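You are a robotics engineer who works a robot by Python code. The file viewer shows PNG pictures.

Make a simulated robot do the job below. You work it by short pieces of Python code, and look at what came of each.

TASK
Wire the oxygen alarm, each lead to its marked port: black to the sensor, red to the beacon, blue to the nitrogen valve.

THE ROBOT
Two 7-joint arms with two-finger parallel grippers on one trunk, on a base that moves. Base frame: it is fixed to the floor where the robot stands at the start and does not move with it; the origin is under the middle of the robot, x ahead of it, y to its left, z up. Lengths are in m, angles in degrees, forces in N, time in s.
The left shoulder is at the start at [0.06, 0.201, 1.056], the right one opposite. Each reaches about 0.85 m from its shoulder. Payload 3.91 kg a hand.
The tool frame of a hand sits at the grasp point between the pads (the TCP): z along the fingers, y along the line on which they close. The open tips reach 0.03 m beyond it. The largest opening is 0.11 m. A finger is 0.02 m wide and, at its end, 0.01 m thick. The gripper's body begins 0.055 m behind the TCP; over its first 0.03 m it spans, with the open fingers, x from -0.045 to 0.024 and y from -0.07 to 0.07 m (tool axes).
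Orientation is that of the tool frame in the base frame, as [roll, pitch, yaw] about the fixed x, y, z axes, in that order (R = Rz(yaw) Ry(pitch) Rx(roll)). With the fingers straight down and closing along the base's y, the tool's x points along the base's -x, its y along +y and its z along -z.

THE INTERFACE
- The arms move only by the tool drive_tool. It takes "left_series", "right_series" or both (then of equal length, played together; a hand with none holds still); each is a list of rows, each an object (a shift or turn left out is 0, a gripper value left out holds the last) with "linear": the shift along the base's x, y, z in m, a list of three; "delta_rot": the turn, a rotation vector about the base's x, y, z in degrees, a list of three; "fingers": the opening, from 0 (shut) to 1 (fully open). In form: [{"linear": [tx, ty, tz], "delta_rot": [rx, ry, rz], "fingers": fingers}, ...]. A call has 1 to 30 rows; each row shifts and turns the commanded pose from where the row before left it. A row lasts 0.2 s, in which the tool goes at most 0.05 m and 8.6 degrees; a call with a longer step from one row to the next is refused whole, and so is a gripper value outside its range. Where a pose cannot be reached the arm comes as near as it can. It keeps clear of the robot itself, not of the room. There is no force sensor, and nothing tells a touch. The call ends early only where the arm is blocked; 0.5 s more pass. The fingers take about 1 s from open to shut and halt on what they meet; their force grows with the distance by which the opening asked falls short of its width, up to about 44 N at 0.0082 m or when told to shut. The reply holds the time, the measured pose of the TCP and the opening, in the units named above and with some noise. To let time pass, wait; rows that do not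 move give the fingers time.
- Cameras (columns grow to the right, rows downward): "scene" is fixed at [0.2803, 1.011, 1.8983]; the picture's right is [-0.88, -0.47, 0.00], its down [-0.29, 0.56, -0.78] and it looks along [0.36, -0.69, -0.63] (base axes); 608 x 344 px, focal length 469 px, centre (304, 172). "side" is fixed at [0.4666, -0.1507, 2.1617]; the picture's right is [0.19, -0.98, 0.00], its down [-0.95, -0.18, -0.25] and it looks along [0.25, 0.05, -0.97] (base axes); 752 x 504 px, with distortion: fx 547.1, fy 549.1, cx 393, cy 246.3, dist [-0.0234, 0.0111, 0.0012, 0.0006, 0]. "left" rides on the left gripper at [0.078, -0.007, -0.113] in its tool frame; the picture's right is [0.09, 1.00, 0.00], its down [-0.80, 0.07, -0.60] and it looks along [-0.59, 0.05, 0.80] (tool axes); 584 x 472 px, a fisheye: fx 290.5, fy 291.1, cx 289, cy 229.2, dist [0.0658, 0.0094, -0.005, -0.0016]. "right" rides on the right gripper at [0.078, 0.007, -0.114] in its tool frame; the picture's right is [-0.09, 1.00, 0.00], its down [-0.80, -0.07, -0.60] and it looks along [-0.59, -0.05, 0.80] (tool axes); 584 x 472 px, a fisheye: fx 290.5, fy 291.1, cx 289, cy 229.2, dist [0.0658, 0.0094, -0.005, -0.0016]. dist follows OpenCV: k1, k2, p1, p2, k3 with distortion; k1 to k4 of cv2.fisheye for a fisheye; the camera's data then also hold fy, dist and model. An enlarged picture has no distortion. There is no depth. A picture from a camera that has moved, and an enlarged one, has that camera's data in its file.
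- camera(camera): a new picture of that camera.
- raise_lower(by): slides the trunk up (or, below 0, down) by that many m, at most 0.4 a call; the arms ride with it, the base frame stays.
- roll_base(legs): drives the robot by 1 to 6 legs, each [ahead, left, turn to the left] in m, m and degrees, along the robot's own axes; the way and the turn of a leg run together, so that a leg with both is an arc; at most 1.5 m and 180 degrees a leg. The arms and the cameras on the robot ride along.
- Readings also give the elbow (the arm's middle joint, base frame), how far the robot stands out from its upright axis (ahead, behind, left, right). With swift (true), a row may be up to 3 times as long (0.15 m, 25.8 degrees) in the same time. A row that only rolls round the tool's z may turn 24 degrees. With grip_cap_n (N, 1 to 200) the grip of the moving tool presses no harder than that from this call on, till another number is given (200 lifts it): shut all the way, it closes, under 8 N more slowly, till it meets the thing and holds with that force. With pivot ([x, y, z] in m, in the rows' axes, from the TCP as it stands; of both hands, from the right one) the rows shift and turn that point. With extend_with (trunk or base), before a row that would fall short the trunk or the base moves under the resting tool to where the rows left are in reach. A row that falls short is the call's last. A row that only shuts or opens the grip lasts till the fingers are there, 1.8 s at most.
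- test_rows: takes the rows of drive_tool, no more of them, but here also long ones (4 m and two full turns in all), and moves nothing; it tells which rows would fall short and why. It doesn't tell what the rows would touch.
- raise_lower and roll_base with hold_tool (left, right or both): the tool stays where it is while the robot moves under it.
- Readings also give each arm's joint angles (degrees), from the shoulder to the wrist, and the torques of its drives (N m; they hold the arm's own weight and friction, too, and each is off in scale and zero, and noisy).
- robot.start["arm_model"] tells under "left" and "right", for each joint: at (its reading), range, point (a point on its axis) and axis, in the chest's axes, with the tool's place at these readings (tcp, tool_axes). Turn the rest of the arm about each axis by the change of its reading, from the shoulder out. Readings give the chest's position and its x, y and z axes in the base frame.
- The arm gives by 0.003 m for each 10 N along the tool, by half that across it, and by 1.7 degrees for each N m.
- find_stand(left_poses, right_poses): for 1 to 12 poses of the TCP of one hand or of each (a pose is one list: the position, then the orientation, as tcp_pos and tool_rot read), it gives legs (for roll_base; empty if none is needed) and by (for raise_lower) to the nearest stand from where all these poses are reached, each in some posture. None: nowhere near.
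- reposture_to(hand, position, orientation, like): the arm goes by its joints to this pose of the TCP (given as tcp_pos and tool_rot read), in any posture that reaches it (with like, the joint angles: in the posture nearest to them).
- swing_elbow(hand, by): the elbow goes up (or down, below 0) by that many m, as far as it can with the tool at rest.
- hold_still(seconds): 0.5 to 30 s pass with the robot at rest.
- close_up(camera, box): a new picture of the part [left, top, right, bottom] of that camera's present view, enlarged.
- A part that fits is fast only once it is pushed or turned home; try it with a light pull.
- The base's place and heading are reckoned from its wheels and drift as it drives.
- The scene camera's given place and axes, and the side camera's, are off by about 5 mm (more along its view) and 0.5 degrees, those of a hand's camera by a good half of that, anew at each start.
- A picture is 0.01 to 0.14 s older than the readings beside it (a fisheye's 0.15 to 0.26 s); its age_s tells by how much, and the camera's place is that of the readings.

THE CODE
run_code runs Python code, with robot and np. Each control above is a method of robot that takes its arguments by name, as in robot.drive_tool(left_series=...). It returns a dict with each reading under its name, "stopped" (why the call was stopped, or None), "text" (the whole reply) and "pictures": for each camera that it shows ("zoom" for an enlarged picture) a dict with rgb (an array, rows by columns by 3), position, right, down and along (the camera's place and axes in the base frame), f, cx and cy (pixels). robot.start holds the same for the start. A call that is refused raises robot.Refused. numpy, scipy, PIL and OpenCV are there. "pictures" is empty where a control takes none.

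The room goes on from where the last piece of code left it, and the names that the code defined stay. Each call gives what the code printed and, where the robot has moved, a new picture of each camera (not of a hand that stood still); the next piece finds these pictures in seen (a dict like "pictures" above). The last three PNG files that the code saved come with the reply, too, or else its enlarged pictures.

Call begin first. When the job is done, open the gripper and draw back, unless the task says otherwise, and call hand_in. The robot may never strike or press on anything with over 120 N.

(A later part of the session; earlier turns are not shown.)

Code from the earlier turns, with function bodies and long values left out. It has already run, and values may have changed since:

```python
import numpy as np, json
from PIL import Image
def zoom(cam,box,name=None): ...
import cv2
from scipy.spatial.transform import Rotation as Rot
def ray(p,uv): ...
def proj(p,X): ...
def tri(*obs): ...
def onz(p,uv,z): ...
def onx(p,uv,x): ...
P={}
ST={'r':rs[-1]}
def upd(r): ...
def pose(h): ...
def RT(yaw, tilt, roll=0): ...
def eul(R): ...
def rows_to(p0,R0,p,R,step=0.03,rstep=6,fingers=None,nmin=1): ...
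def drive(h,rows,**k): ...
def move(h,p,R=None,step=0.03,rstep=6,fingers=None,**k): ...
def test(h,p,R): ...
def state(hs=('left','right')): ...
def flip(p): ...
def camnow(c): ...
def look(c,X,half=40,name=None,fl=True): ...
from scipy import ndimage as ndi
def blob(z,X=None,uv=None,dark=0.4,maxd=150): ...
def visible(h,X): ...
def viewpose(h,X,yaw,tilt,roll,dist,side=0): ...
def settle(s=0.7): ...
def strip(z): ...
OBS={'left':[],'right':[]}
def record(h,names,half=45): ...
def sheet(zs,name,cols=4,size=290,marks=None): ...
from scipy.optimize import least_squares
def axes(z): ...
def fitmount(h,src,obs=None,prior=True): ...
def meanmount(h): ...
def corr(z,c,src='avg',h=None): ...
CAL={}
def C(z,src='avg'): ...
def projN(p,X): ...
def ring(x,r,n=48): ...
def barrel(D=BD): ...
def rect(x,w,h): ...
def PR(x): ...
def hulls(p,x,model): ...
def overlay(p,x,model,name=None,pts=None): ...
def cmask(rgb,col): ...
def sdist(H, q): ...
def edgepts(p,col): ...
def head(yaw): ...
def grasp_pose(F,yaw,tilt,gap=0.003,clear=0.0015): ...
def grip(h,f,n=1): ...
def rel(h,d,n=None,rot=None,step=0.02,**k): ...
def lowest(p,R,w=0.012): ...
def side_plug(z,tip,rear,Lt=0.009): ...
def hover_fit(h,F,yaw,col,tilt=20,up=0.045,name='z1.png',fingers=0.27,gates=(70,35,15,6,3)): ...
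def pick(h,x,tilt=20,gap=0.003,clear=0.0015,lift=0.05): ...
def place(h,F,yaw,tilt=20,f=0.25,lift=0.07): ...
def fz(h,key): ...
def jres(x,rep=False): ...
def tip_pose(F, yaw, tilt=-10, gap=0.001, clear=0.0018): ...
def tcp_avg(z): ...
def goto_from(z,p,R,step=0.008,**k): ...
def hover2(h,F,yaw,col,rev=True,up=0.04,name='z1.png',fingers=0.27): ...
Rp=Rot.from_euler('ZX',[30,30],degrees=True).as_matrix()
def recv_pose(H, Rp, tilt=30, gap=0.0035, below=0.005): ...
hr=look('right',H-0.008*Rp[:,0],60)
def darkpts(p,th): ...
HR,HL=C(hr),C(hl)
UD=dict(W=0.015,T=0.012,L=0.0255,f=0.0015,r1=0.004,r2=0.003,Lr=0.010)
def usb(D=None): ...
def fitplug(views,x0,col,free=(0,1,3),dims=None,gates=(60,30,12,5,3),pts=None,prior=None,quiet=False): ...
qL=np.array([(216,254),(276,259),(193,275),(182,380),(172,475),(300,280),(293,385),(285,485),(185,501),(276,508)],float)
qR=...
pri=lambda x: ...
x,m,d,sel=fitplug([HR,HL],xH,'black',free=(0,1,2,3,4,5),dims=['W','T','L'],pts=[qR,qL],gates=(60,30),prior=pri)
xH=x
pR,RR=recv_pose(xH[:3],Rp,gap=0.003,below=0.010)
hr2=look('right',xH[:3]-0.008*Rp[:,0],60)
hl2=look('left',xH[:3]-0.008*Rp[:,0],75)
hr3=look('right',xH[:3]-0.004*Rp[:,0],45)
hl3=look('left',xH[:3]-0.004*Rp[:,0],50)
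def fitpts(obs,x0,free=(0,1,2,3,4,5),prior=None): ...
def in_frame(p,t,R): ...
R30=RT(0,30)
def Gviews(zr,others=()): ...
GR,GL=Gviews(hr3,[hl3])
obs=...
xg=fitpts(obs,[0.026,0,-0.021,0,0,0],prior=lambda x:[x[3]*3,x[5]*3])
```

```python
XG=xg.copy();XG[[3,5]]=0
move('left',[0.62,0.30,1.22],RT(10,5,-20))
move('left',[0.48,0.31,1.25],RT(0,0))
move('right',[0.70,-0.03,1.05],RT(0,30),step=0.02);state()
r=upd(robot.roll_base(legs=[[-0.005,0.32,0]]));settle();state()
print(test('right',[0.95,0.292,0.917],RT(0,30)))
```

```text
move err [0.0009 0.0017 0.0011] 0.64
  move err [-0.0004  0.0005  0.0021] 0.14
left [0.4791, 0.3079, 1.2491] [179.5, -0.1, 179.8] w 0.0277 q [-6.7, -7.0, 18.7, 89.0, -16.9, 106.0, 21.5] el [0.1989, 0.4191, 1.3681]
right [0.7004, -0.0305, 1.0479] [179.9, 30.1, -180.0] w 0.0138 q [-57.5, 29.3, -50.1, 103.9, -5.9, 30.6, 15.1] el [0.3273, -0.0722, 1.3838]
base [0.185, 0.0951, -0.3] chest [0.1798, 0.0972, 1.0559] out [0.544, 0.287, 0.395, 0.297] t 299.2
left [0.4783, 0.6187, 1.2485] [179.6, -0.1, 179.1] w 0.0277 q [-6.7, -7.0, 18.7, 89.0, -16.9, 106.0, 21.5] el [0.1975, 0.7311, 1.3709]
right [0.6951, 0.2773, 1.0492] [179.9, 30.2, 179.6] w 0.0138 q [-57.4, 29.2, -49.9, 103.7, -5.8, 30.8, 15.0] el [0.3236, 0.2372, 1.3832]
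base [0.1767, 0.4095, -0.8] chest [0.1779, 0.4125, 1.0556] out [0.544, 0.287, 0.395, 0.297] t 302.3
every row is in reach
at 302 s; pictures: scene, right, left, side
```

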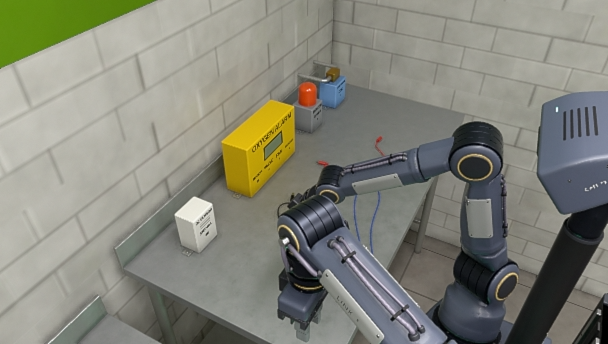

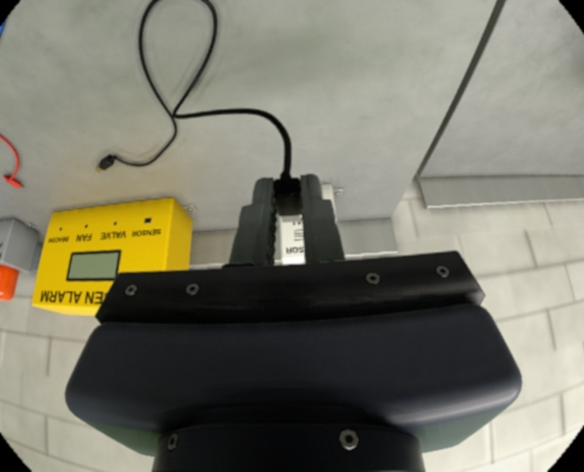

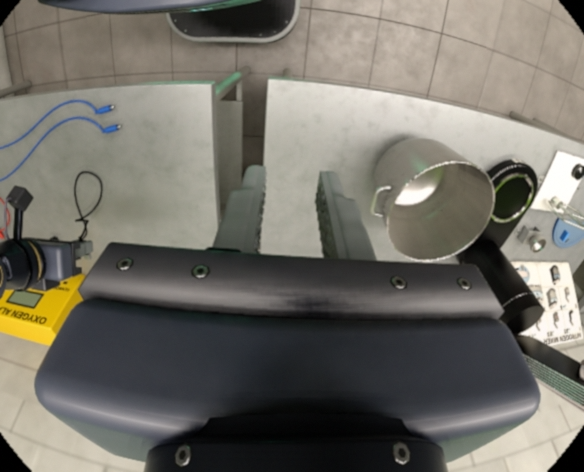

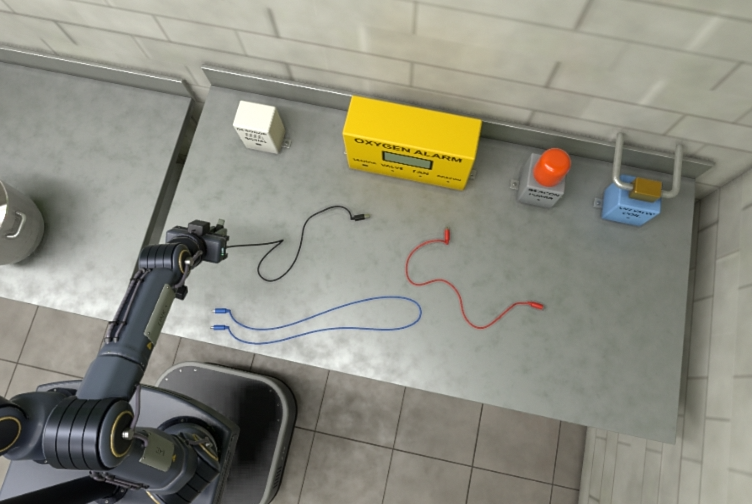

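```python
def survey(h,n,poses,others=()):
    ob={k:[] for k in (n,)+tuple(others)};zs=[];mk=[]
    for p,R in poses:
        move(h,p,R,step=0.02);settle()
        for k in ob:
            if not visible(h,P[k]): continue
            z=look(h,P[k],45);b=blob(z,P[k],maxd=130)
            zs.append(z);mk.append(b[0] if b else (0,0))
            if b: ob[k].append((C(z),b[0]))
    sheet(zs,'z1.png',min(6,len(zs)),200,mk);out={}
    for k,o in ob.items():
        if len(o)>1: out[k],e=tri(*o);print(k,out[k],e,'was',P[k])
    return out,ob
o,ob=survey('right','sens',[([0.83,0.20,0.945],RT(0,30)),([0.85,0.385,0.935],RT(0,30)),([0.87,0.36,0.925],RT(0,32))],['aS'])
state(['right'])
```

```text
move err [ 0.0029 -0.0015  0.0003] 0.5
right [0.8705, 0.3609, 0.925] [180.0, 32.2, 180.0] w 0.0138 q [-34.3, 64.9, -34.5, 65.3, 4.3, 29.6, 15.1] el [0.4892, 0.3189, 1.2511]
base [0.1767, 0.4094, -0.8] chest [0.1784, 0.4115, 1.0557] out [0.718, 0.287, 0.396, 0.297] t 310.3
at 310 s; pictures: scene, right, side, z1.png
```

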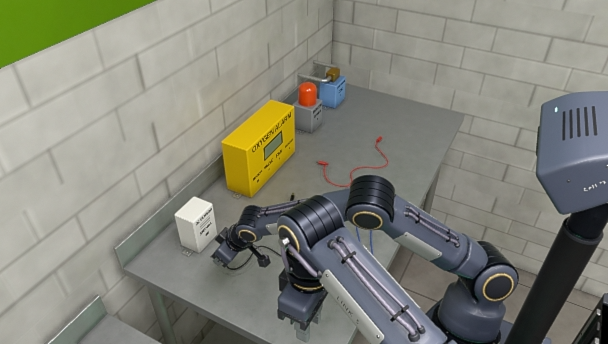

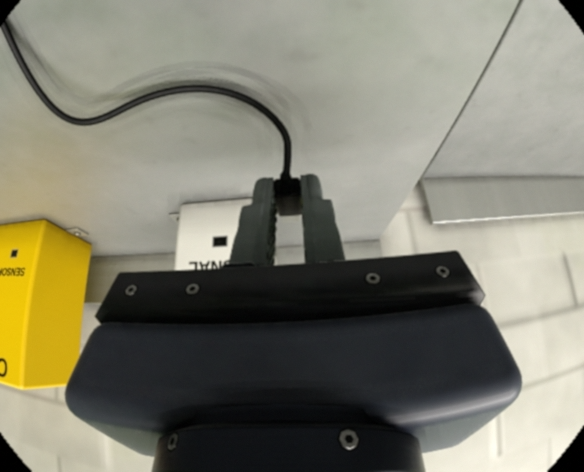

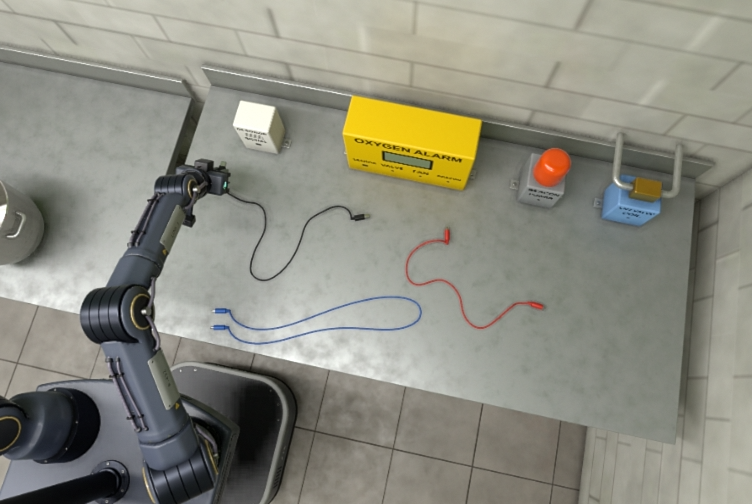

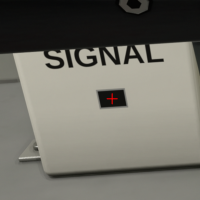

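```python
def visible(h,X):
    u,v=proj(camnow(h),X)
    return (50<u<534 and 45<v<(252 if h=='right' else 235)) or (8<u<60 and 45<v<300)
o,ob=survey('right','sens',[([0.87,0.365,0.928],RT(0,32)),([0.86,0.215,0.935],RT(0,32)),([0.82,0.15,0.95],RT(0,33))],['aS'])
def portsize(q,uv,x,th=None):
    g=ndi.gaussian_filter(q['rgb'].astype(float)[...,:2].mean(2),1);c=g[int(uv[1]),int(uv[0])]
    lab,_=ndi.label(g<(th or 50));m=lab==lab[int(uv[1]),int(uv[0])]
    ys,xs=np.nonzero(m);D=np.c_[(xs-q['cx'])/q['f'],(ys-q['cy'])/q['f'],np.ones(len(xs))]@np.array([q['right'],q['down'],q['along']])
    W=q['position']+D*((x-q['position'][0])/D[:,0])[:,None]
    return W.mean(0),W[:,1:].std(0)*np.sqrt(12)*1000
for q,uv in ob['sens']: print(portsize(q,uv,o['sens'][0]),onz(q,uv,0.8953))
print('ref',[portsize(C(z),uv,P[n][0])[1] for n,z,uv in OBS['left'][:2]+[OBS['right'][-2]]])
```

```text
move err [-0.0015  0.0023 -0.001 ] 0.27
sens [0.9781 0.2912 0.8947] [0.0001, 0.0006, 0.0005] was [0.9774 0.2923 0.8955]
aS [0.972  0.0169 0.896 ] [0.0002, 0.0003, 0.0002] was [0.9751 0.0171 0.8944]
(array([0.9781, 0.291 , 0.8948]), array([12.8521,  8.7228])) [0.9768 0.2915 0.8953]
(array([0.9781, 0.2918, 0.8945]), array([12.6815,  8.6826])) [0.9762 0.2912 0.8953]
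(array([0.9781, 0.2906, 0.8949]), array([12.4384,  8.4873])) [0.977  0.2901 0.8953]
ref [array([12.7265,  8.7049]), array([12.783 ,  8.7746]), array([12.8494,  8.8157])]
at 316 s; pictures: scene, right, side, z1.png
```

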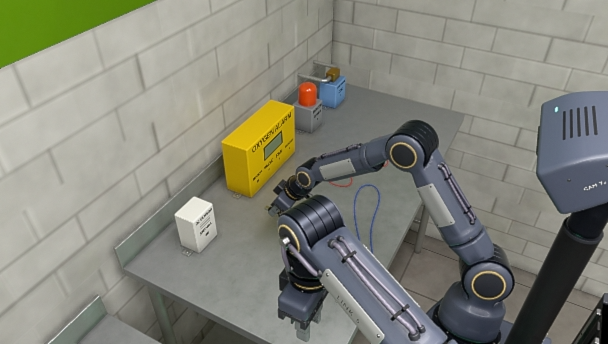

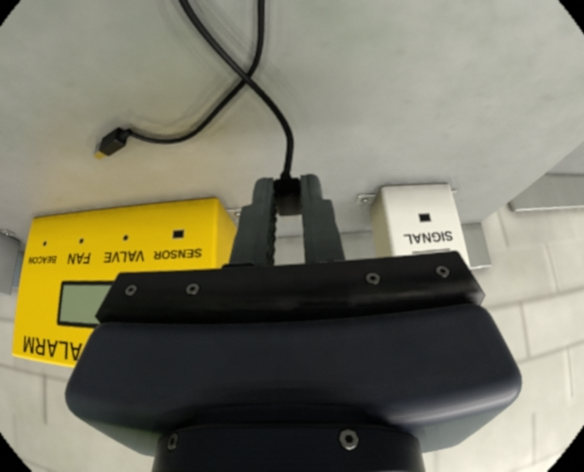

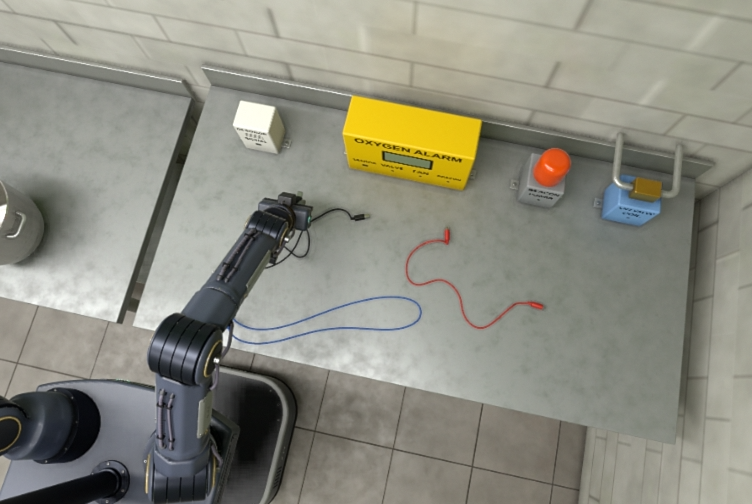

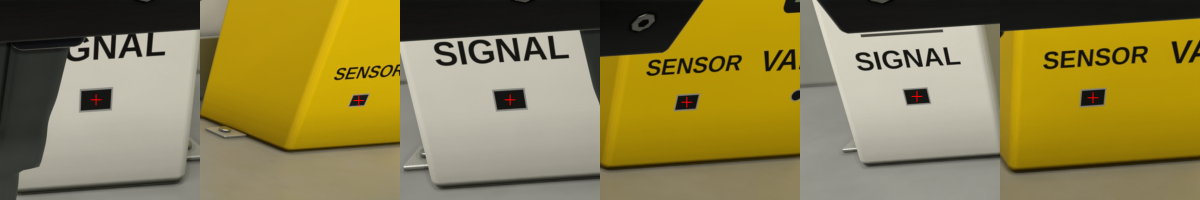

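```python
P['sens']=np.array([0.9772,0.2912,0.8951]);PYAW=-0.8
def ins_pose(X,s,xg,yaw=None):
    yaw=PYAW if yaw is None else yaw
    Rg=Rot.from_euler('z',yaw,degrees=True).as_matrix()@PR(xg).T
    return np.array(X)-s*head(yaw)-Rg@xg[:3],Rg@R30
def Gcam(z): return in_frame(corr(z,CAL['right'],'tool'),np.zeros(3),R30.T)
def aim(n,xg,model,name='z1.png',uv=None,half=45,z=None,tipL=0.0135):
    if z is None:
        t,R=pose('right');z=look('right',(P[n]+t+R@R30.T@xg[:3])/2,half)
    t,R=tcp_avg(z);Rg=R@R30.T;G=Gcam(z);Xg=Rg.T@(P[n]-t);Rp_=PR(xg)
    if uv is None:
        b=blob(G,uv=proj(G,Xg),maxd=60);uv=b[0] if b else None
    a=overlay(G,xg,model);out=None
    s=(Rp_.T@(Xg-xg[:3]))[0]
    cv2.drawMarker(a,tuple(int(round(v)) for v in proj(G,xg[:3]+s*Rp_[:,0])),(0,255,255),cv2.MARKER_TILTED_CROSS,24,1)
    print('by readings: port in plug frame',Rp_.T@(Xg-xg[:3])*1000)
    if uv is not None:
        o,d=ray(G,uv);o=Rp_.T@(o-xg[:3]);d=Rp_.T@d;out=o+d*(s-o[0])/d[0];print('by picture:',out*1000,'uv',uv)
        cv2.drawMarker(a,tuple(int(round(v)) for v in uv),(255,0,0),cv2.MARKER_CROSS,24,1)
    print('plug angles in world',Rot.from_matrix(Rg@Rp_).as_euler('ZYX',degrees=True))
    Image.fromarray(a).save(name);return out,z
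p,R=ins_pose(P['sens'],0.065,XG)
move('right',p+[-0.03,0,0.01],R,step=0.02);move('right',p,R,step=0.01);settle()
e,z=aim('sens',XG,usb());state(['right'])
s2=look('scene',P['sens']+[-0.03,0,0],50,'z2.png')
```

```text
move err [ 0.0019 -0.0026  0.0015] 0.35
by readings: port in plug frame [65.3867  1.031   0.8824]
plug angles in world [-0.6257  0.025   0.4524]
right [0.8837, 0.2915, 0.9157] [179.5, 29.4, 179.1] w 0.0138 q [-25.1, 63.0, -31.2, 62.8, 5.6, 32.2, 6.7] el [0.5076, 0.2738, 1.2434]
base [0.1767, 0.4094, -0.8] chest [0.1788, 0.4129, 1.057] out [0.733, 0.287, 0.396, 0.294] t 320.1
at 320 s; pictures: scene, right, side, z1.png, z2.png
```

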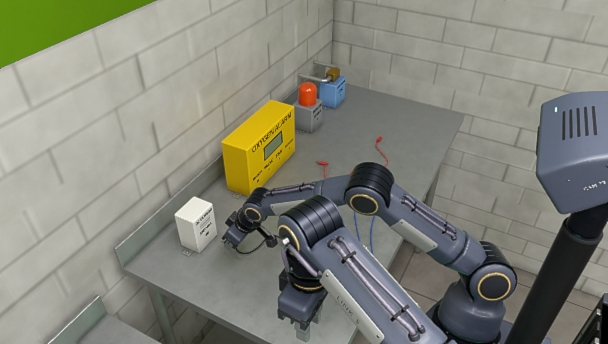

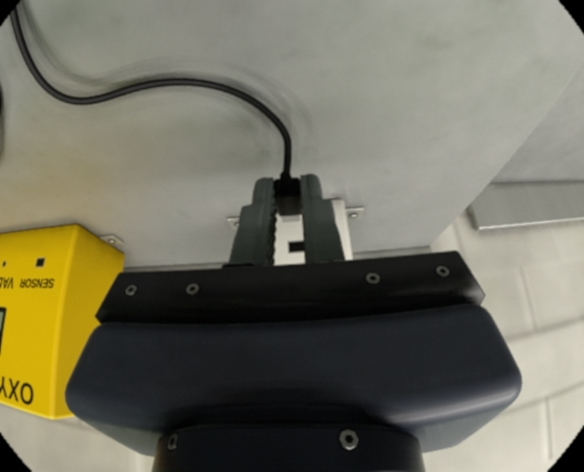

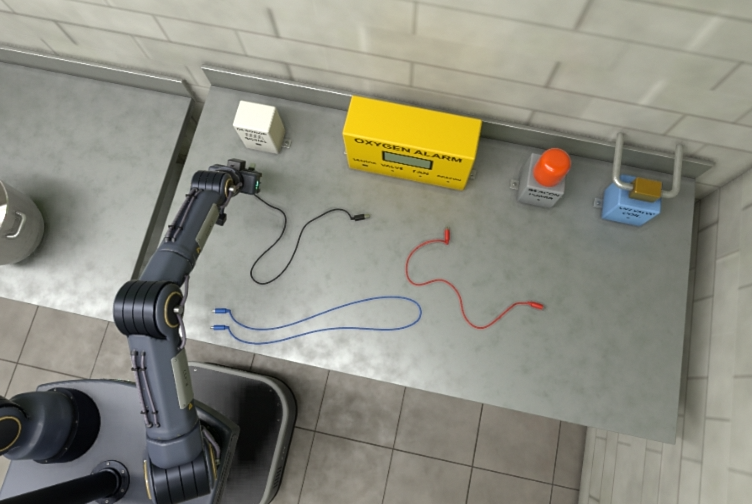

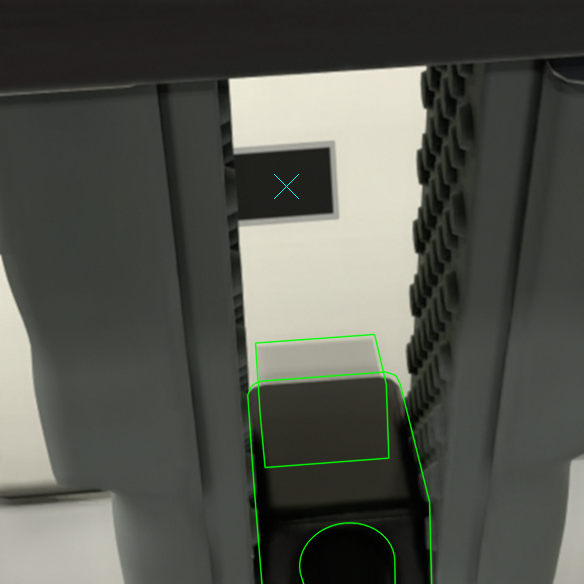

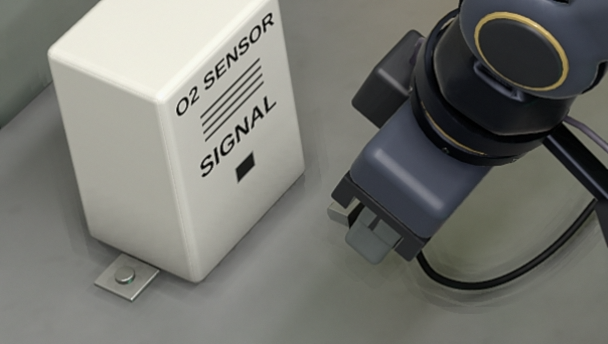

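```python
def portline(kind):
    if kind=='rect': return np.array([[0,0.0064,0.0044],[0,-0.0064,0.0044],[0,-0.0064,-0.0044],[0,0.0064,-0.0044]])
    return ring(0,0.00315,40)
def aim(n,xg,model,name='z1.png',half=45,z=None,kind=None,s=None,th=None,gates=(25,10,4,2),e0=None):
    kind=kind or ('rect' if n in('sens','aS') else 'round')
    if z is None:
        t,R=pose('right');z=look('right',(P[n]+t+R@R30.T@xg[:3])/2,half)
    t,R=tcp_avg(z);Rg=R@R30.T;G=Gcam(z);Rp_=PR(xg);e=Rp_.T@(Rg.T@(P[n]-t)-xg[:3])
    print('by readings',e*1000,' plug angles',Rot.from_matrix(Rg@Rp_).as_euler('ZYX',degrees=True))
    if s is not None: e[0]=s
    if e0 is not None: e[1:]=e0
    line=lambda v:projN(G,xg[:3]+(portline(kind)+[e[0],v[0],v[1]])@Rp_.T)
    g=ndi.gaussian_filter(z['rgb'].astype(float).max(2),1.0)
    c=line(e[1:]).mean(0);w=g[max(0,int(c[1])-60):int(c[1])+60,max(0,int(c[0])-40):int(c[0])+70]
    lo,hi=np.percentile(w,3),np.percentile(w,90);th=th or lo+0.33*(hi-lo)
    m=cv2.resize(g,None,fx=3,fy=3,interpolation=cv2.INTER_LINEAR)<th
    cs,_=cv2.findContours(m.astype(np.uint8),cv2.RETR_LIST,cv2.CHAIN_APPROX_NONE)
    q=(np.vstack([k[:,0] for k in cs if len(k)>60])[::4]-1)/3
    gy,gx=np.gradient(g);N=np.c_[ndi.map_coordinates(gx,q.T[::-1],order=1),ndi.map_coordinates(gy,q.T[::-1],order=1)];N/=np.linalg.norm(N,axis=1)[:,None]+1e-9
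    v=e[1:].copy()
    for gt in gates:
        H=line(v);d=sdist(H,q);out=(sdist(H,q+N)-d)>0.8;sel=q[(np.abs(d)<gt)&out]
        if len(sel)<15: print('too few points');break
        v=least_squares(lambda v:sdist(line(v),sel),v,x_scale=0.001,loss='cauchy',f_scale=gt/3).x
    a=overlay(G,xg,model,pts=sel)
    cv2.polylines(a,[np.round(line([0,0])*16).astype(np.int32)],True,(0,255,255),1,cv2.LINE_AA,4)
    cv2.polylines(a,[np.round(line(v)*16).astype(np.int32)],True,(255,0,0),1,cv2.LINE_AA,4)
    print('by picture: y,z mm',v*1000,'n',len(sel),'rms',np.sqrt((sdist(line(v),sel)**2).mean()).round(2))
    Image.fromarray(a).save(name);return np.r_[e[0],v],z
e,z=aim('sens',XG,usb(),z=z)
def step(d):
    # shift given in the port's frame
    return rel('right',Rot.from_euler('z',PYAW,degrees=True).apply(d),step=0.006)
step([e[0]-0.028,e[1],e[2]]);settle()
e,z=aim('sens',XG,usb(),'z2.png');state(['right']);print(ST['r']['right_joint torques'])
```

```text
by readings [65.3867  1.031   0.8824]  plug angles [-0.6257  0.025   0.4524]
by picture: y,z mm [0.6832 0.3065] n 189 rms 0.49
by readings [26.9836 -0.1544  1.1069]  plug angles [-0.6202  0.0512  0.4526]
by picture: y,z mm [ 0.994  -0.1053] n 137 rms 0.38
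right [0.9229, 0.2921, 0.9158] [179.5, 29.4, 179.1] w 0.0138 q [-20.9, 68.8, -30.3, 48.7, 5.8, 39.4, 6.7] el [0.5314, 0.2708, 1.2095]
base [0.1767, 0.4094, -0.8] chest [0.1789, 0.4129, 1.057] out [0.77, 0.287, 0.396, 0.292] t 322.6
[-6.63, -19.68, -0.48, -7.21, -0.07, -0.54, 0.04]
at 323 s; pictures: scene, right, side, z1.png, z2.png
```

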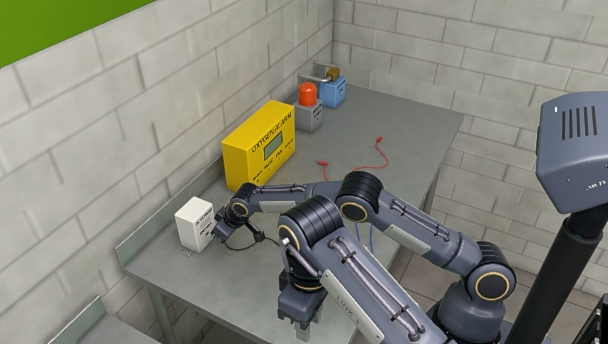

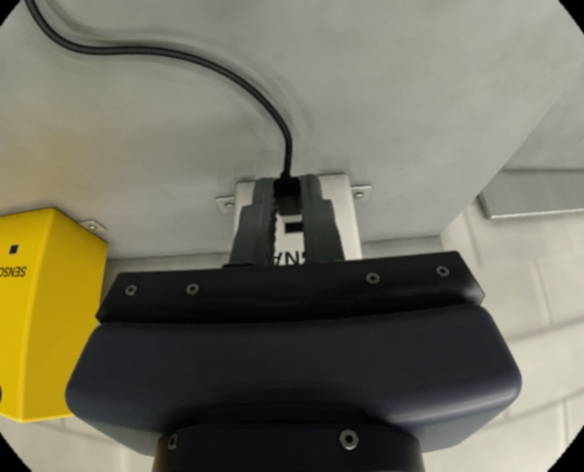

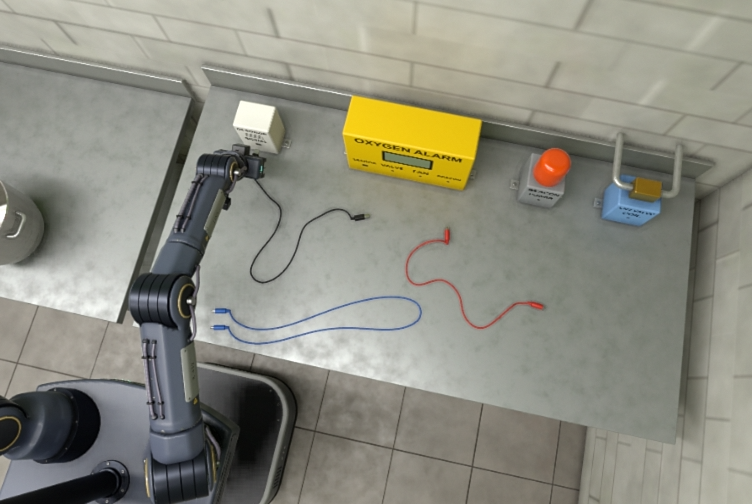

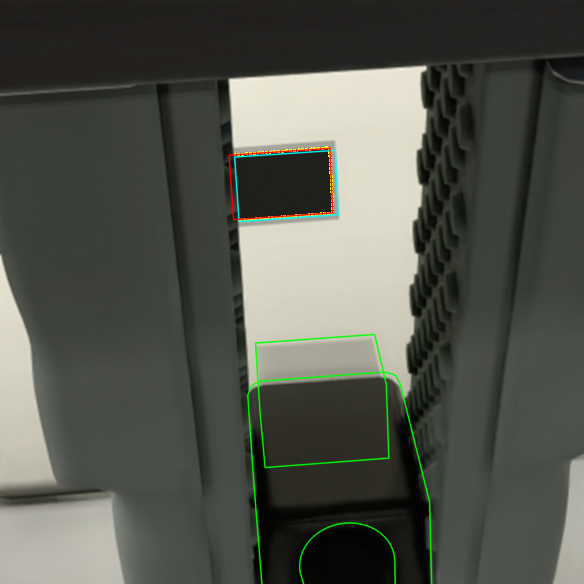

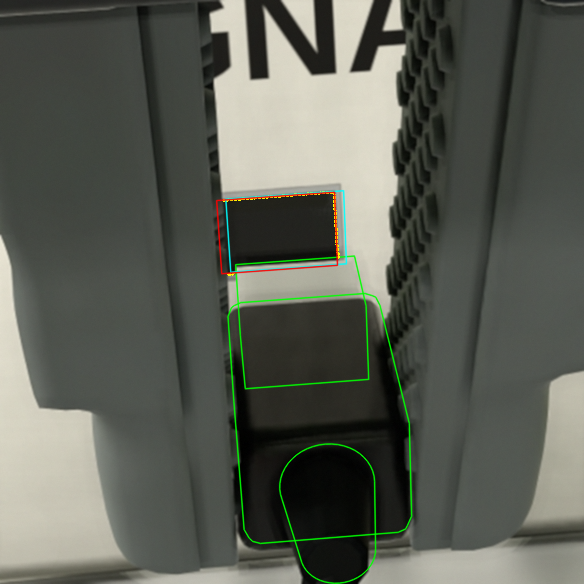

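```python
step([0.009,e[1],0.0]);settle()
e,z=aim('sens',XG,usb(),'z1.png');state(['right']);print(ST['r']['right_joint torques'])
s2=look('scene',P['sens']+[-0.01,0,0],50,'z2.png')
```

```text
by readings [18.1413 -0.1414  1.1059]  plug angles [-0.6212 -0.0134  0.4492]
by picture: y,z mm [ 1.42   -0.1331] n 131 rms 0.51
right [0.9308, 0.2919, 0.915] [179.5, 29.4, 179.1] w 0.0138 q [-20.0, 70.4, -30.1, 44.9, 5.9, 41.3, 6.8] el [0.5328, 0.2696, 1.1995]
base [0.1767, 0.4094, -0.8] chest [0.1789, 0.4129, 1.057] out [0.779, 0.287, 0.396, 0.291] t 323.9
[-6.74, -19.96, -0.45, -7.47, -0.08, -0.55, 0.05]
at 324 s; pictures: scene, right, side, z1.png, z2.png
```

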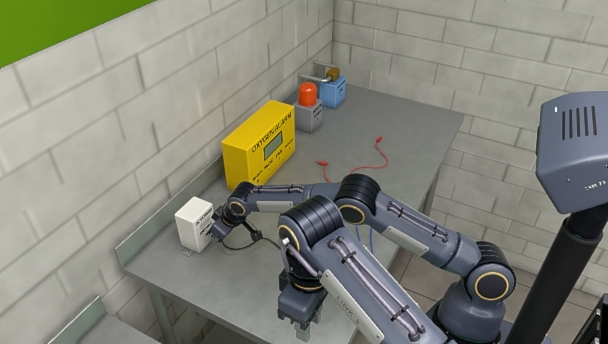

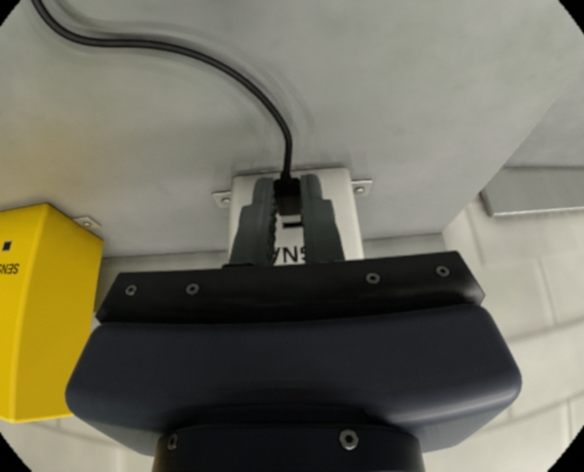

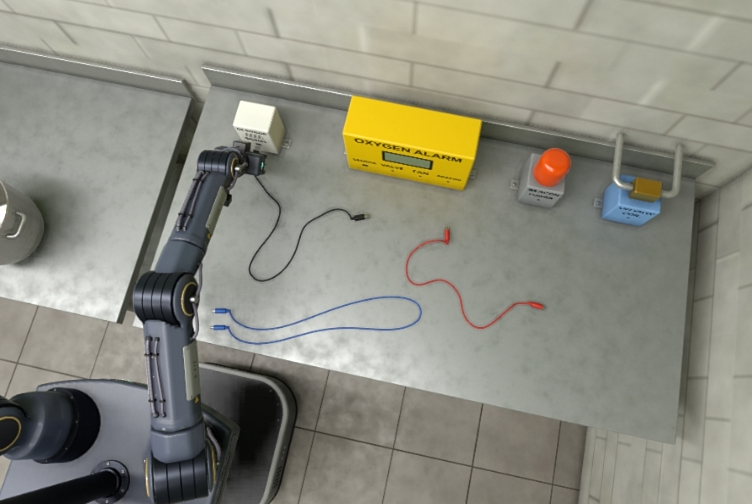

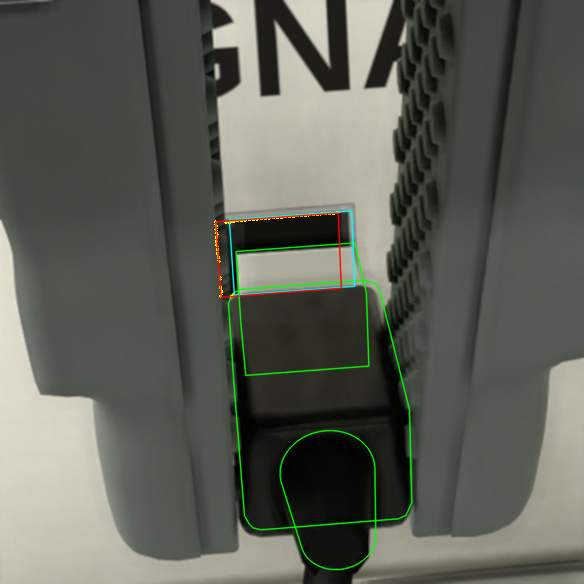

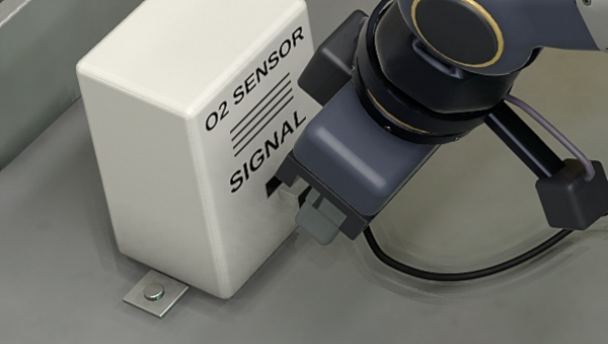

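```python
def aim(n,xg,model,name='z1.png',half=45,z=None,kind=None,s=None,th=None,gates=(25,10,4,2),e0=None,crop=110):
    kind=kind or ('rect' if n in('sens','aS') else 'round')
    if z is None:
        t,R=pose('right');z=look('right',(P[n]+t+R@R30.T@xg[:3])/2,half)
    t,R=tcp_avg(z);Rg=R@R30.T;G=Gcam(z);Rp_=PR(xg);e=Rp_.T@(Rg.T@(P[n]-t)-xg[:3])
    print('by readings',e*1000,' plug angles',Rot.from_matrix(Rg@Rp_).as_euler('ZYX',degrees=True))
    if s is not None: e[0]=s
    if e0 is not None: e[1:]=e0
    line=lambda v:projN(G,xg[:3]+(portline(kind)+[e[0],v[0],v[1]])@Rp_.T)
    g=ndi.gaussian_filter(z['rgb'].astype(float).max(2),1.0)
    c=line(e[1:]).mean(0);w=g[max(0,int(c[1])-70):int(c[1])+30,max(0,int(c[0])-40):int(c[0])+70]
    lo,hi=np.percentile(w,3),np.percentile(w,90);th=th or lo+0.33*(hi-lo)
    m=cv2.resize(g,None,fx=3,fy=3,interpolation=cv2.INTER_LINEAR)<th
    cs,_=cv2.findContours(m.astype(np.uint8),cv2.RETR_LIST,cv2.CHAIN_APPROX_NONE)
    q=(np.vstack([k[:,0] for k in cs if len(k)>60])[::4]-1)/3
    gy,gx=np.gradient(g);at=lambda im,q:ndi.map_coordinates(im,q.T[::-1],order=1,mode='nearest')
    N=np.c_[at(gx,q),at(gy,q)];N/=np.linalg.norm(N,axis=1)[:,None]+1e-9
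    ok=(at(g,q+11*N)>lo+0.7*(hi-lo))&(np.min([sdist(H,q) for H in hulls(G,xg,model)],0)>4);q,N=q[ok],N[ok]
    v=e[1:].copy()
    for gt in gates:
        H=line(v);d=sdist(H,q);out=(sdist(H,q+N)-d)>0.8;sel=q[(np.abs(d)<gt)&out]
        if len(sel)<15: print('too few points');break
        v=least_squares(lambda v:sdist(line(v),sel),v,x_scale=0.001,loss='cauchy',f_scale=gt/3).x
    a=overlay(G,xg,model,pts=sel)
    cv2.polylines(a,[np.round(line([0,0])*16).astype(np.int32)],True,(0,255,255),1,cv2.LINE_AA,4)
    cv2.polylines(a,[np.round(line(v)*16).astype(np.int32)],True,(255,0,0),1,cv2.LINE_AA,4)
    if len(sel): print('by picture: y,z mm',v*1000,'n',len(sel),'rms',np.sqrt((sdist(line(v),sel)**2).mean()).round(2))
    u0,v0=int(np.clip(c[0]-crop,0,584-2*crop)),int(np.clip(c[1]-crop*0.7,0,584-2*crop));cr=lambda im:cv2.resize(im[v0:v0+2*crop,u0:u0+2*crop],(440,440),interpolation=cv2.INTER_CUBIC)
    Image.fromarray(np.hstack([cr(z['rgb']),cr(a)])).save(name);return np.r_[e[0],v],z
e,z=aim('sens',XG,usb(),z=z,e0=[0.0005,0])
```

```text
by readings [18.1413 -0.1414  1.1059]  plug angles [-0.6212 -0.0134  0.4492]
by picture: y,z mm [ 0.5463 -0.1365] n 110 rms 0.51
at 324 s; pictures: z1.png
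```

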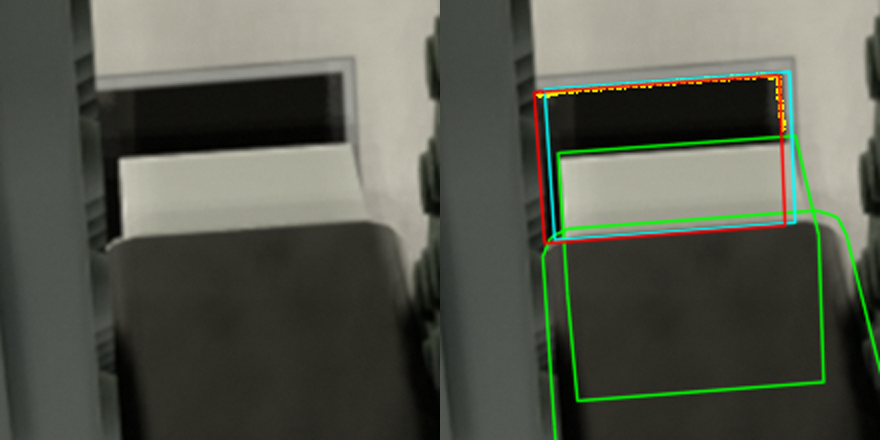

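```python
AM=robot.start['arm_model']
def jac(h):
    r=ST['r'];m=AM[h];q=np.radians(np.array(r[h+'_joint angles'])-m['at']);Rc=np.eye(3);tc=np.zeros(3);ax=[];pt=[]
    for a,p,d in zip(m['axis'],m['point'],q):
        a=Rc@np.array(a);p=Rc@np.array(p)+tc;ax.append(a);pt.append(p);Rj=Rot.from_rotvec(a*d).as_matrix();Rc=Rj@Rc;tc=Rj@(tc-p)+p
    tcp=Rc@np.array(m['tcp'])+tc;tip=tcp+Rc@np.array(m['tool_axes'])[2]*0.03
    return np.array([np.cross(a,tip-p) for a,p in zip(ax,pt)]),tcp
def torq(h='right',n=3):
    return np.mean([settle(0.5)[h+'_joint torques'] for _ in range(n)],0)
def force(t1,t0,h='right'):
    J,_=jac(h);w=np.array([1,1,1,1,3,3,3.])
    return np.linalg.lstsq(J*w[:,None],(t1-t0)*w,rcond=None)[0]
print(jac('right')[1]+ST['r']['chest position'],pose('right')[0])
step([0.001,0.0005,0.0001]);T0=torq()
rel('right',0.008*head(PYAW),n=4);T1=torq();print('force',force(T1,T0),pose('right')[0])
i1=look('right',P['sens'],45,'z1.png');s2=look('scene',P['sens']+[-0.01,0,0],50,'z2.png')
```

```text
[0.9319 0.3025 0.9208] [0.9308 0.2919 0.915 ]
force [2.7391 2.1766 1.8119] [0.9402 0.2925 0.9175]
at 329 s; pictures: scene, right, side, z1.png, z2.png
```

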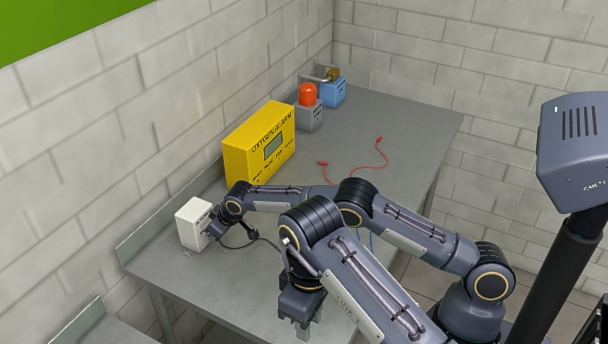

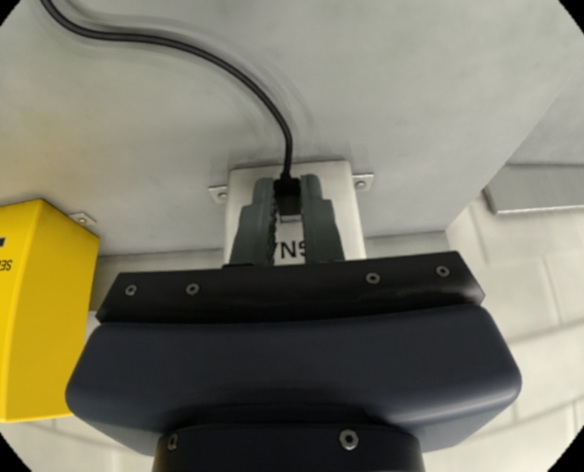

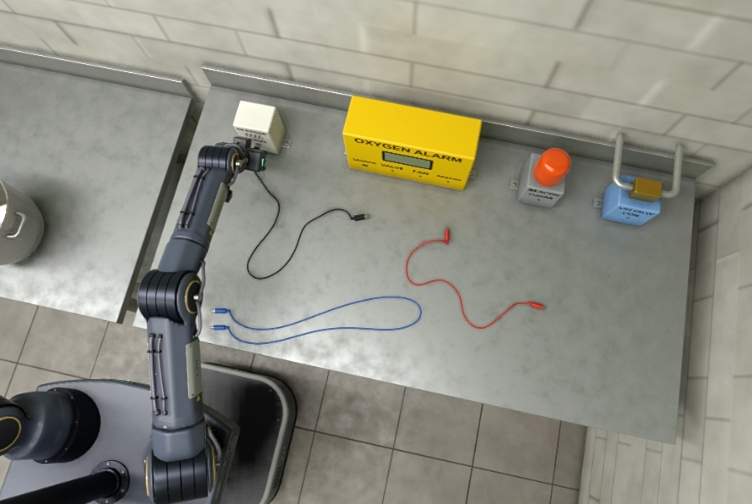

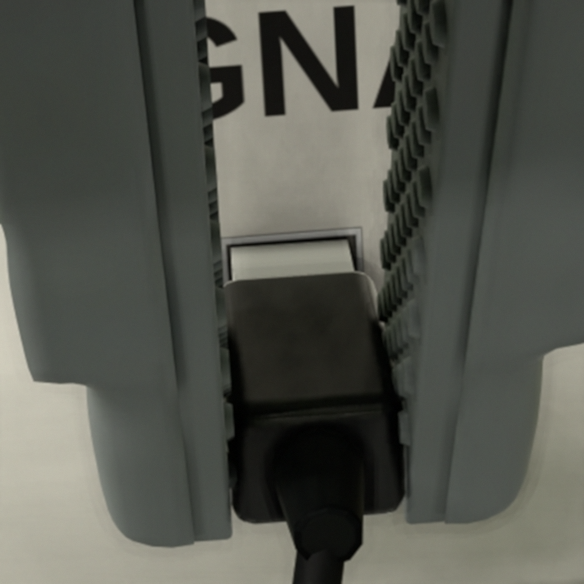

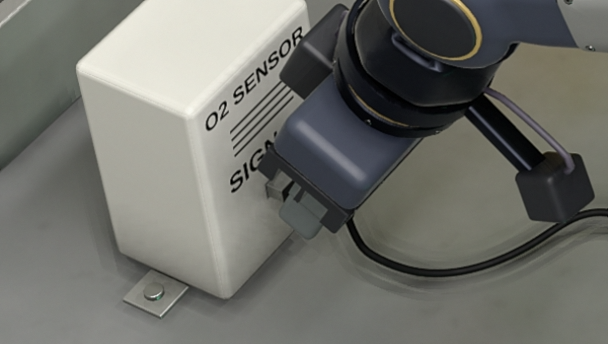

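```python
zs=[];tot=0
for d in (0.003,0.003,0.002,0.002,0.002):
    rel('right',d*head(PYAW),n=2);tot+=d;T=torq(n=2);F=force(T,T0);print(round(tot,4),'force',F,pose('right')[0],ST['r']['right_tool_rot'],ST['r']['chest position'])
    zs.append(look('right',P['sens'],45))
    if abs(F[0])>22: break
Image.fromarray(np.hstack([z['rgb'][40:400,170:410] for z in zs])).save('z1.png')
s2=look('scene',P['sens']+[-0.01,0,0],50,'z2.png')
```

```text
0.003 force [2.9991 2.4285 1.805 ] [0.9423 0.2934 0.9156] [179.6, 29.1, 179.0] [0.1788, 0.4126, 1.057]
0.006 force [ 6.3531  2.4809 -0.5643] [0.944  0.2925 0.9175] [179.6, 29.0, 178.9] [0.1771, 0.4112, 1.0562]
0.008 force [8.8876 1.8602 0.9349] [0.946  0.2911 0.9171] [179.6, 28.8, 179.0] [0.177, 0.4113, 1.0562]
0.01 force [7.9327 2.4332 0.2467] [0.9475 0.2924 0.9164] [179.6, 28.9, 179.0] [0.177, 0.4112, 1.0562]
0.012 force [ 8.2971  2.2162 -0.1022] [0.9492 0.2918 0.9172] [179.6, 28.9, 179.0] [0.177, 0.4113, 1.0562]
at 337 s; pictures: scene, right, side, z1.png, z2.png
```

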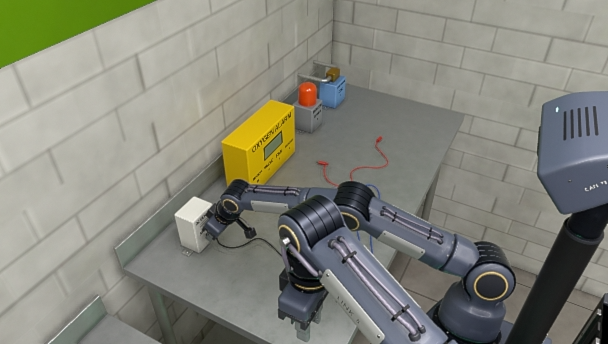

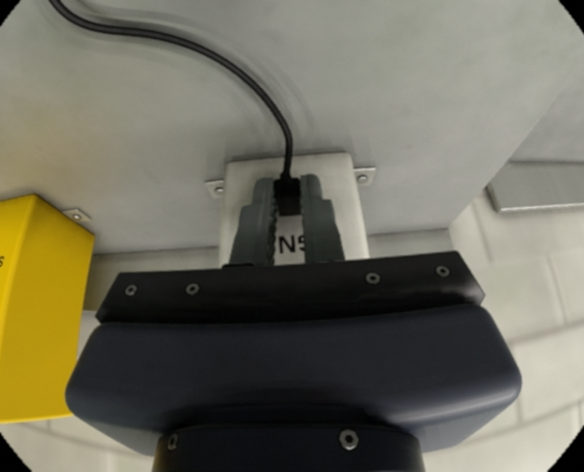

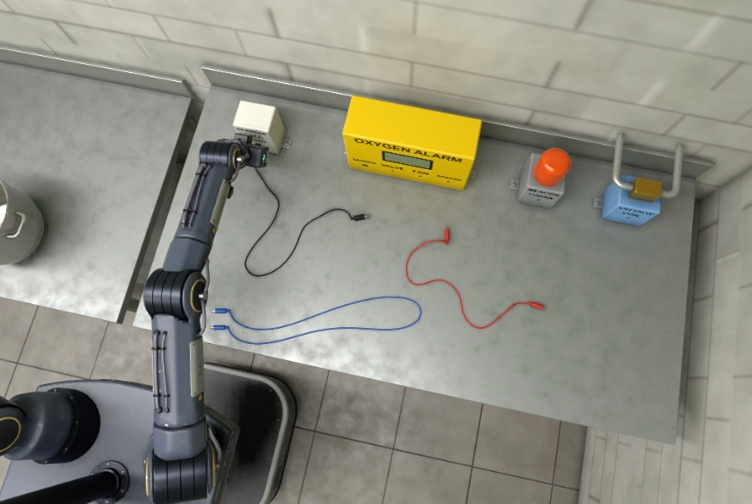

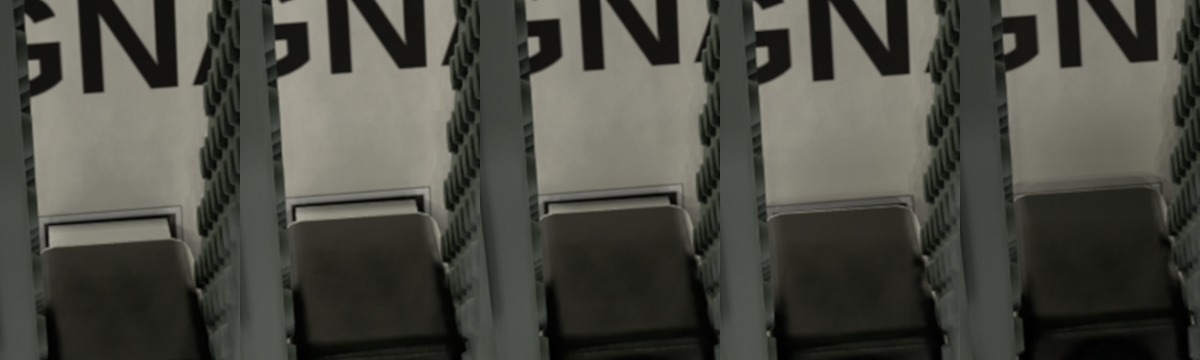

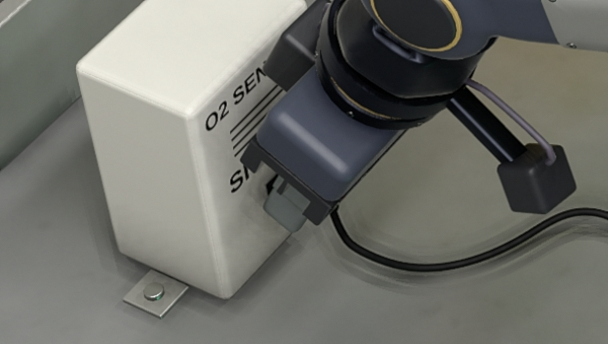

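```python
def fixed(box=(245,175,335,265)):
    z=dict(robot.close_up(camera='right',box=list(box))['pictures']['zoom']);z['cam']='right';z['tcp']=pose('right');z=flip(z);z['flipped']=True;return z
def push(steps,T0,lim=22,name='z1.png'):
    zs=[fixed()];tot=0
    for d in steps:
        rel('right',d*head(PYAW),n=2);tot+=d;T=torq(n=2);F=force(T,T0);print(round(tot,4),'force',F.round(1),pose('right')[0],ST['r']['right_tool_rot'],ST['r']['right_grip_width'])
        zs.append(fixed())
        if np.linalg.norm(F)>lim: break
    Image.fromarray(np.hstack([z['rgb'][60:420,190:400] for z in zs[-6:]])).save(name);return zs
zs=push([0.0015]*5,T0)
```

```text
0.0015 force [10.5  2.6  1. ] [0.9495 0.2931 0.9185] [179.7, 28.5, 179.0] 0.0138
0.003 force [13.   3.2  0.6] [0.9496 0.2931 0.9186] [179.7, 28.5, 179.0] 0.0138
0.0045 force [15.7  2.6  0.3] [0.9497 0.2931 0.9187] [179.7, 28.3, 179.1] 0.0138
0.006 force [21.7  2.6  0.7] [0.9499 0.2931 0.9189] [179.7, 28.0, 179.1] 0.0138
0.0075 force [23.8  3.4 -0.9] [0.9499 0.2932 0.9189] [179.7, 28.0, 179.0] 0.0138
at 345 s; pictures: scene, side, z1.png
```

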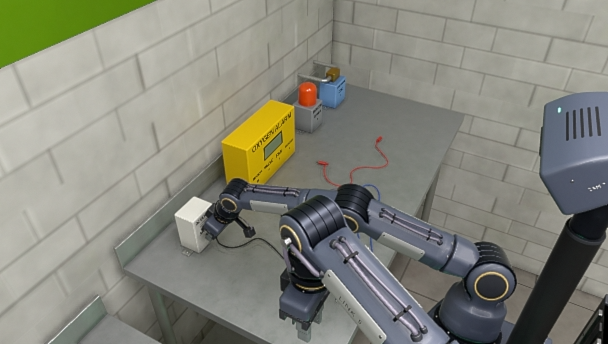

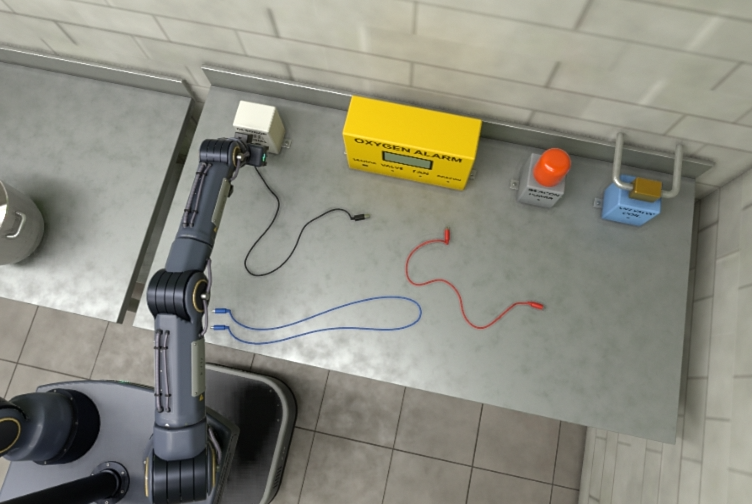

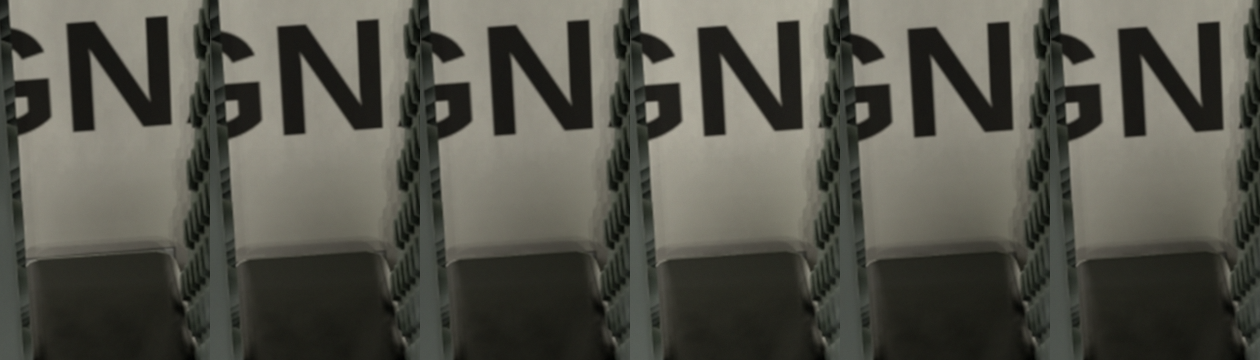

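```python
zs=push([-0.005,-0.004,-0.0015,-0.001,-0.001],T0,lim=40)
```

```text
-0.005 force [13.8  3.4 -0.6] [0.9497 0.2931 0.9185] [179.7, 28.6, 179.1] 0.0138
-0.009 force [1.6 2.  2.9] [0.9495 0.2931 0.9182] [179.7, 29.1, 179.1] 0.0138
-0.0105 force [-1.2  2.2  3.8] [0.9494 0.293  0.9181] [179.6, 29.2, 179.1] 0.0138
-0.0115 force [-4.9  2.9  4.4] [0.9493 0.2931 0.918 ] [179.6, 29.3, 179.0] 0.0138
-0.0125 force [-8.3  3.2  4.5] [0.9498 0.293  0.9164] [179.6, 29.5, 179.0] 0.0138
at 353 s; pictures: scene, side, z1.png
```

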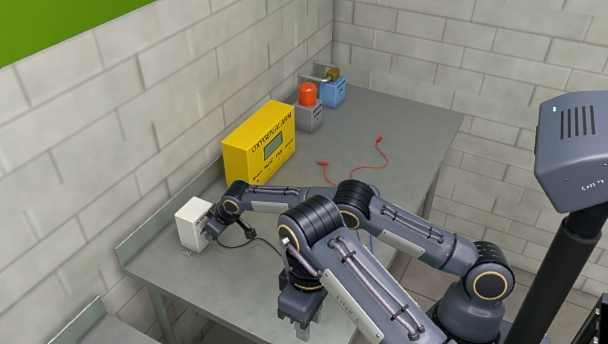

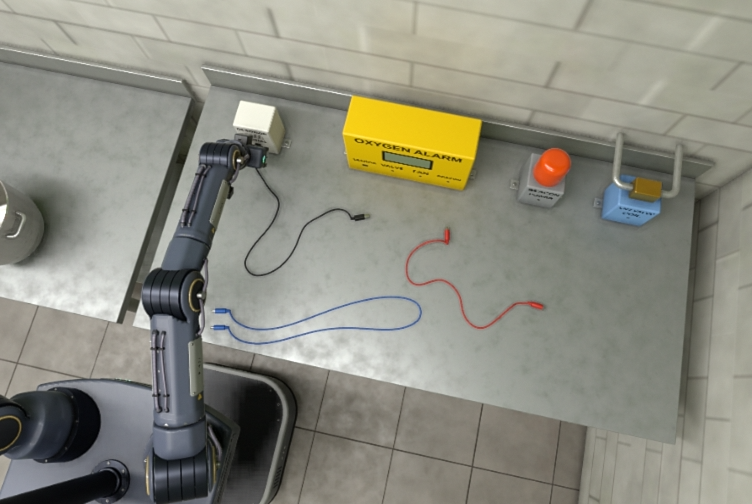

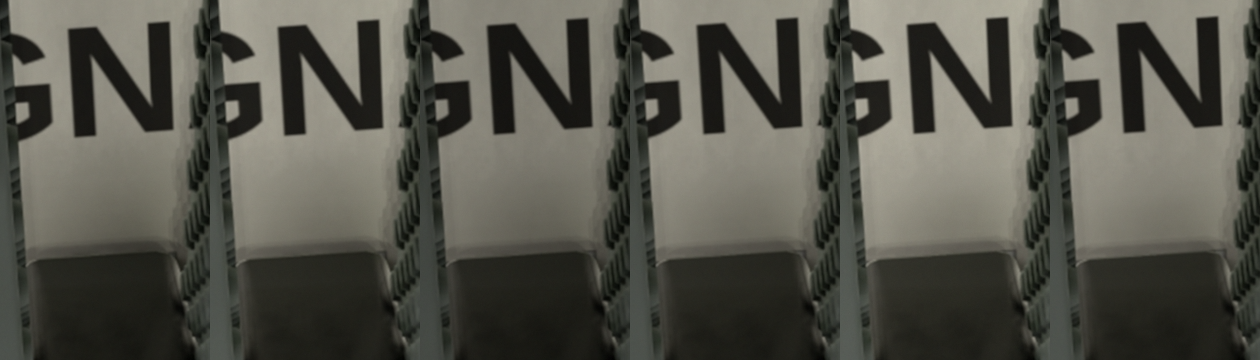

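```python
zs=push([0.005,0.004,-0.005],T0,lim=40,name='z3.png')
def release():
    grip('right',0.28,2);t,R=pose('right');rel('right',-0.05*R[:,2],step=0.01)
release();rel('right',[-0.03,-0.07,0.0]);settle()
a=look('right',P['sens']+[-0.015,0,0],45,'z1.png');s2=look('scene',P['sens']+[-0.015,0,0],40,'z2.png')
```

```text
0.005 force [4.3 3.1 2.8] [0.95   0.293  0.9168] [179.7, 28.9, 179.0] 0.0138
0.009 force [13.3  4.7  0.2] [0.9492 0.2915 0.9183] [179.9, 28.6, 179.1] 0.0138
0.004 force [1.7 3.3 2.3] [0.949  0.2914 0.918 ] [179.6, 29.2, 179.0] 0.0138
at 362 s; pictures: scene, right, side, z3.png, z1.png, z2.png
```

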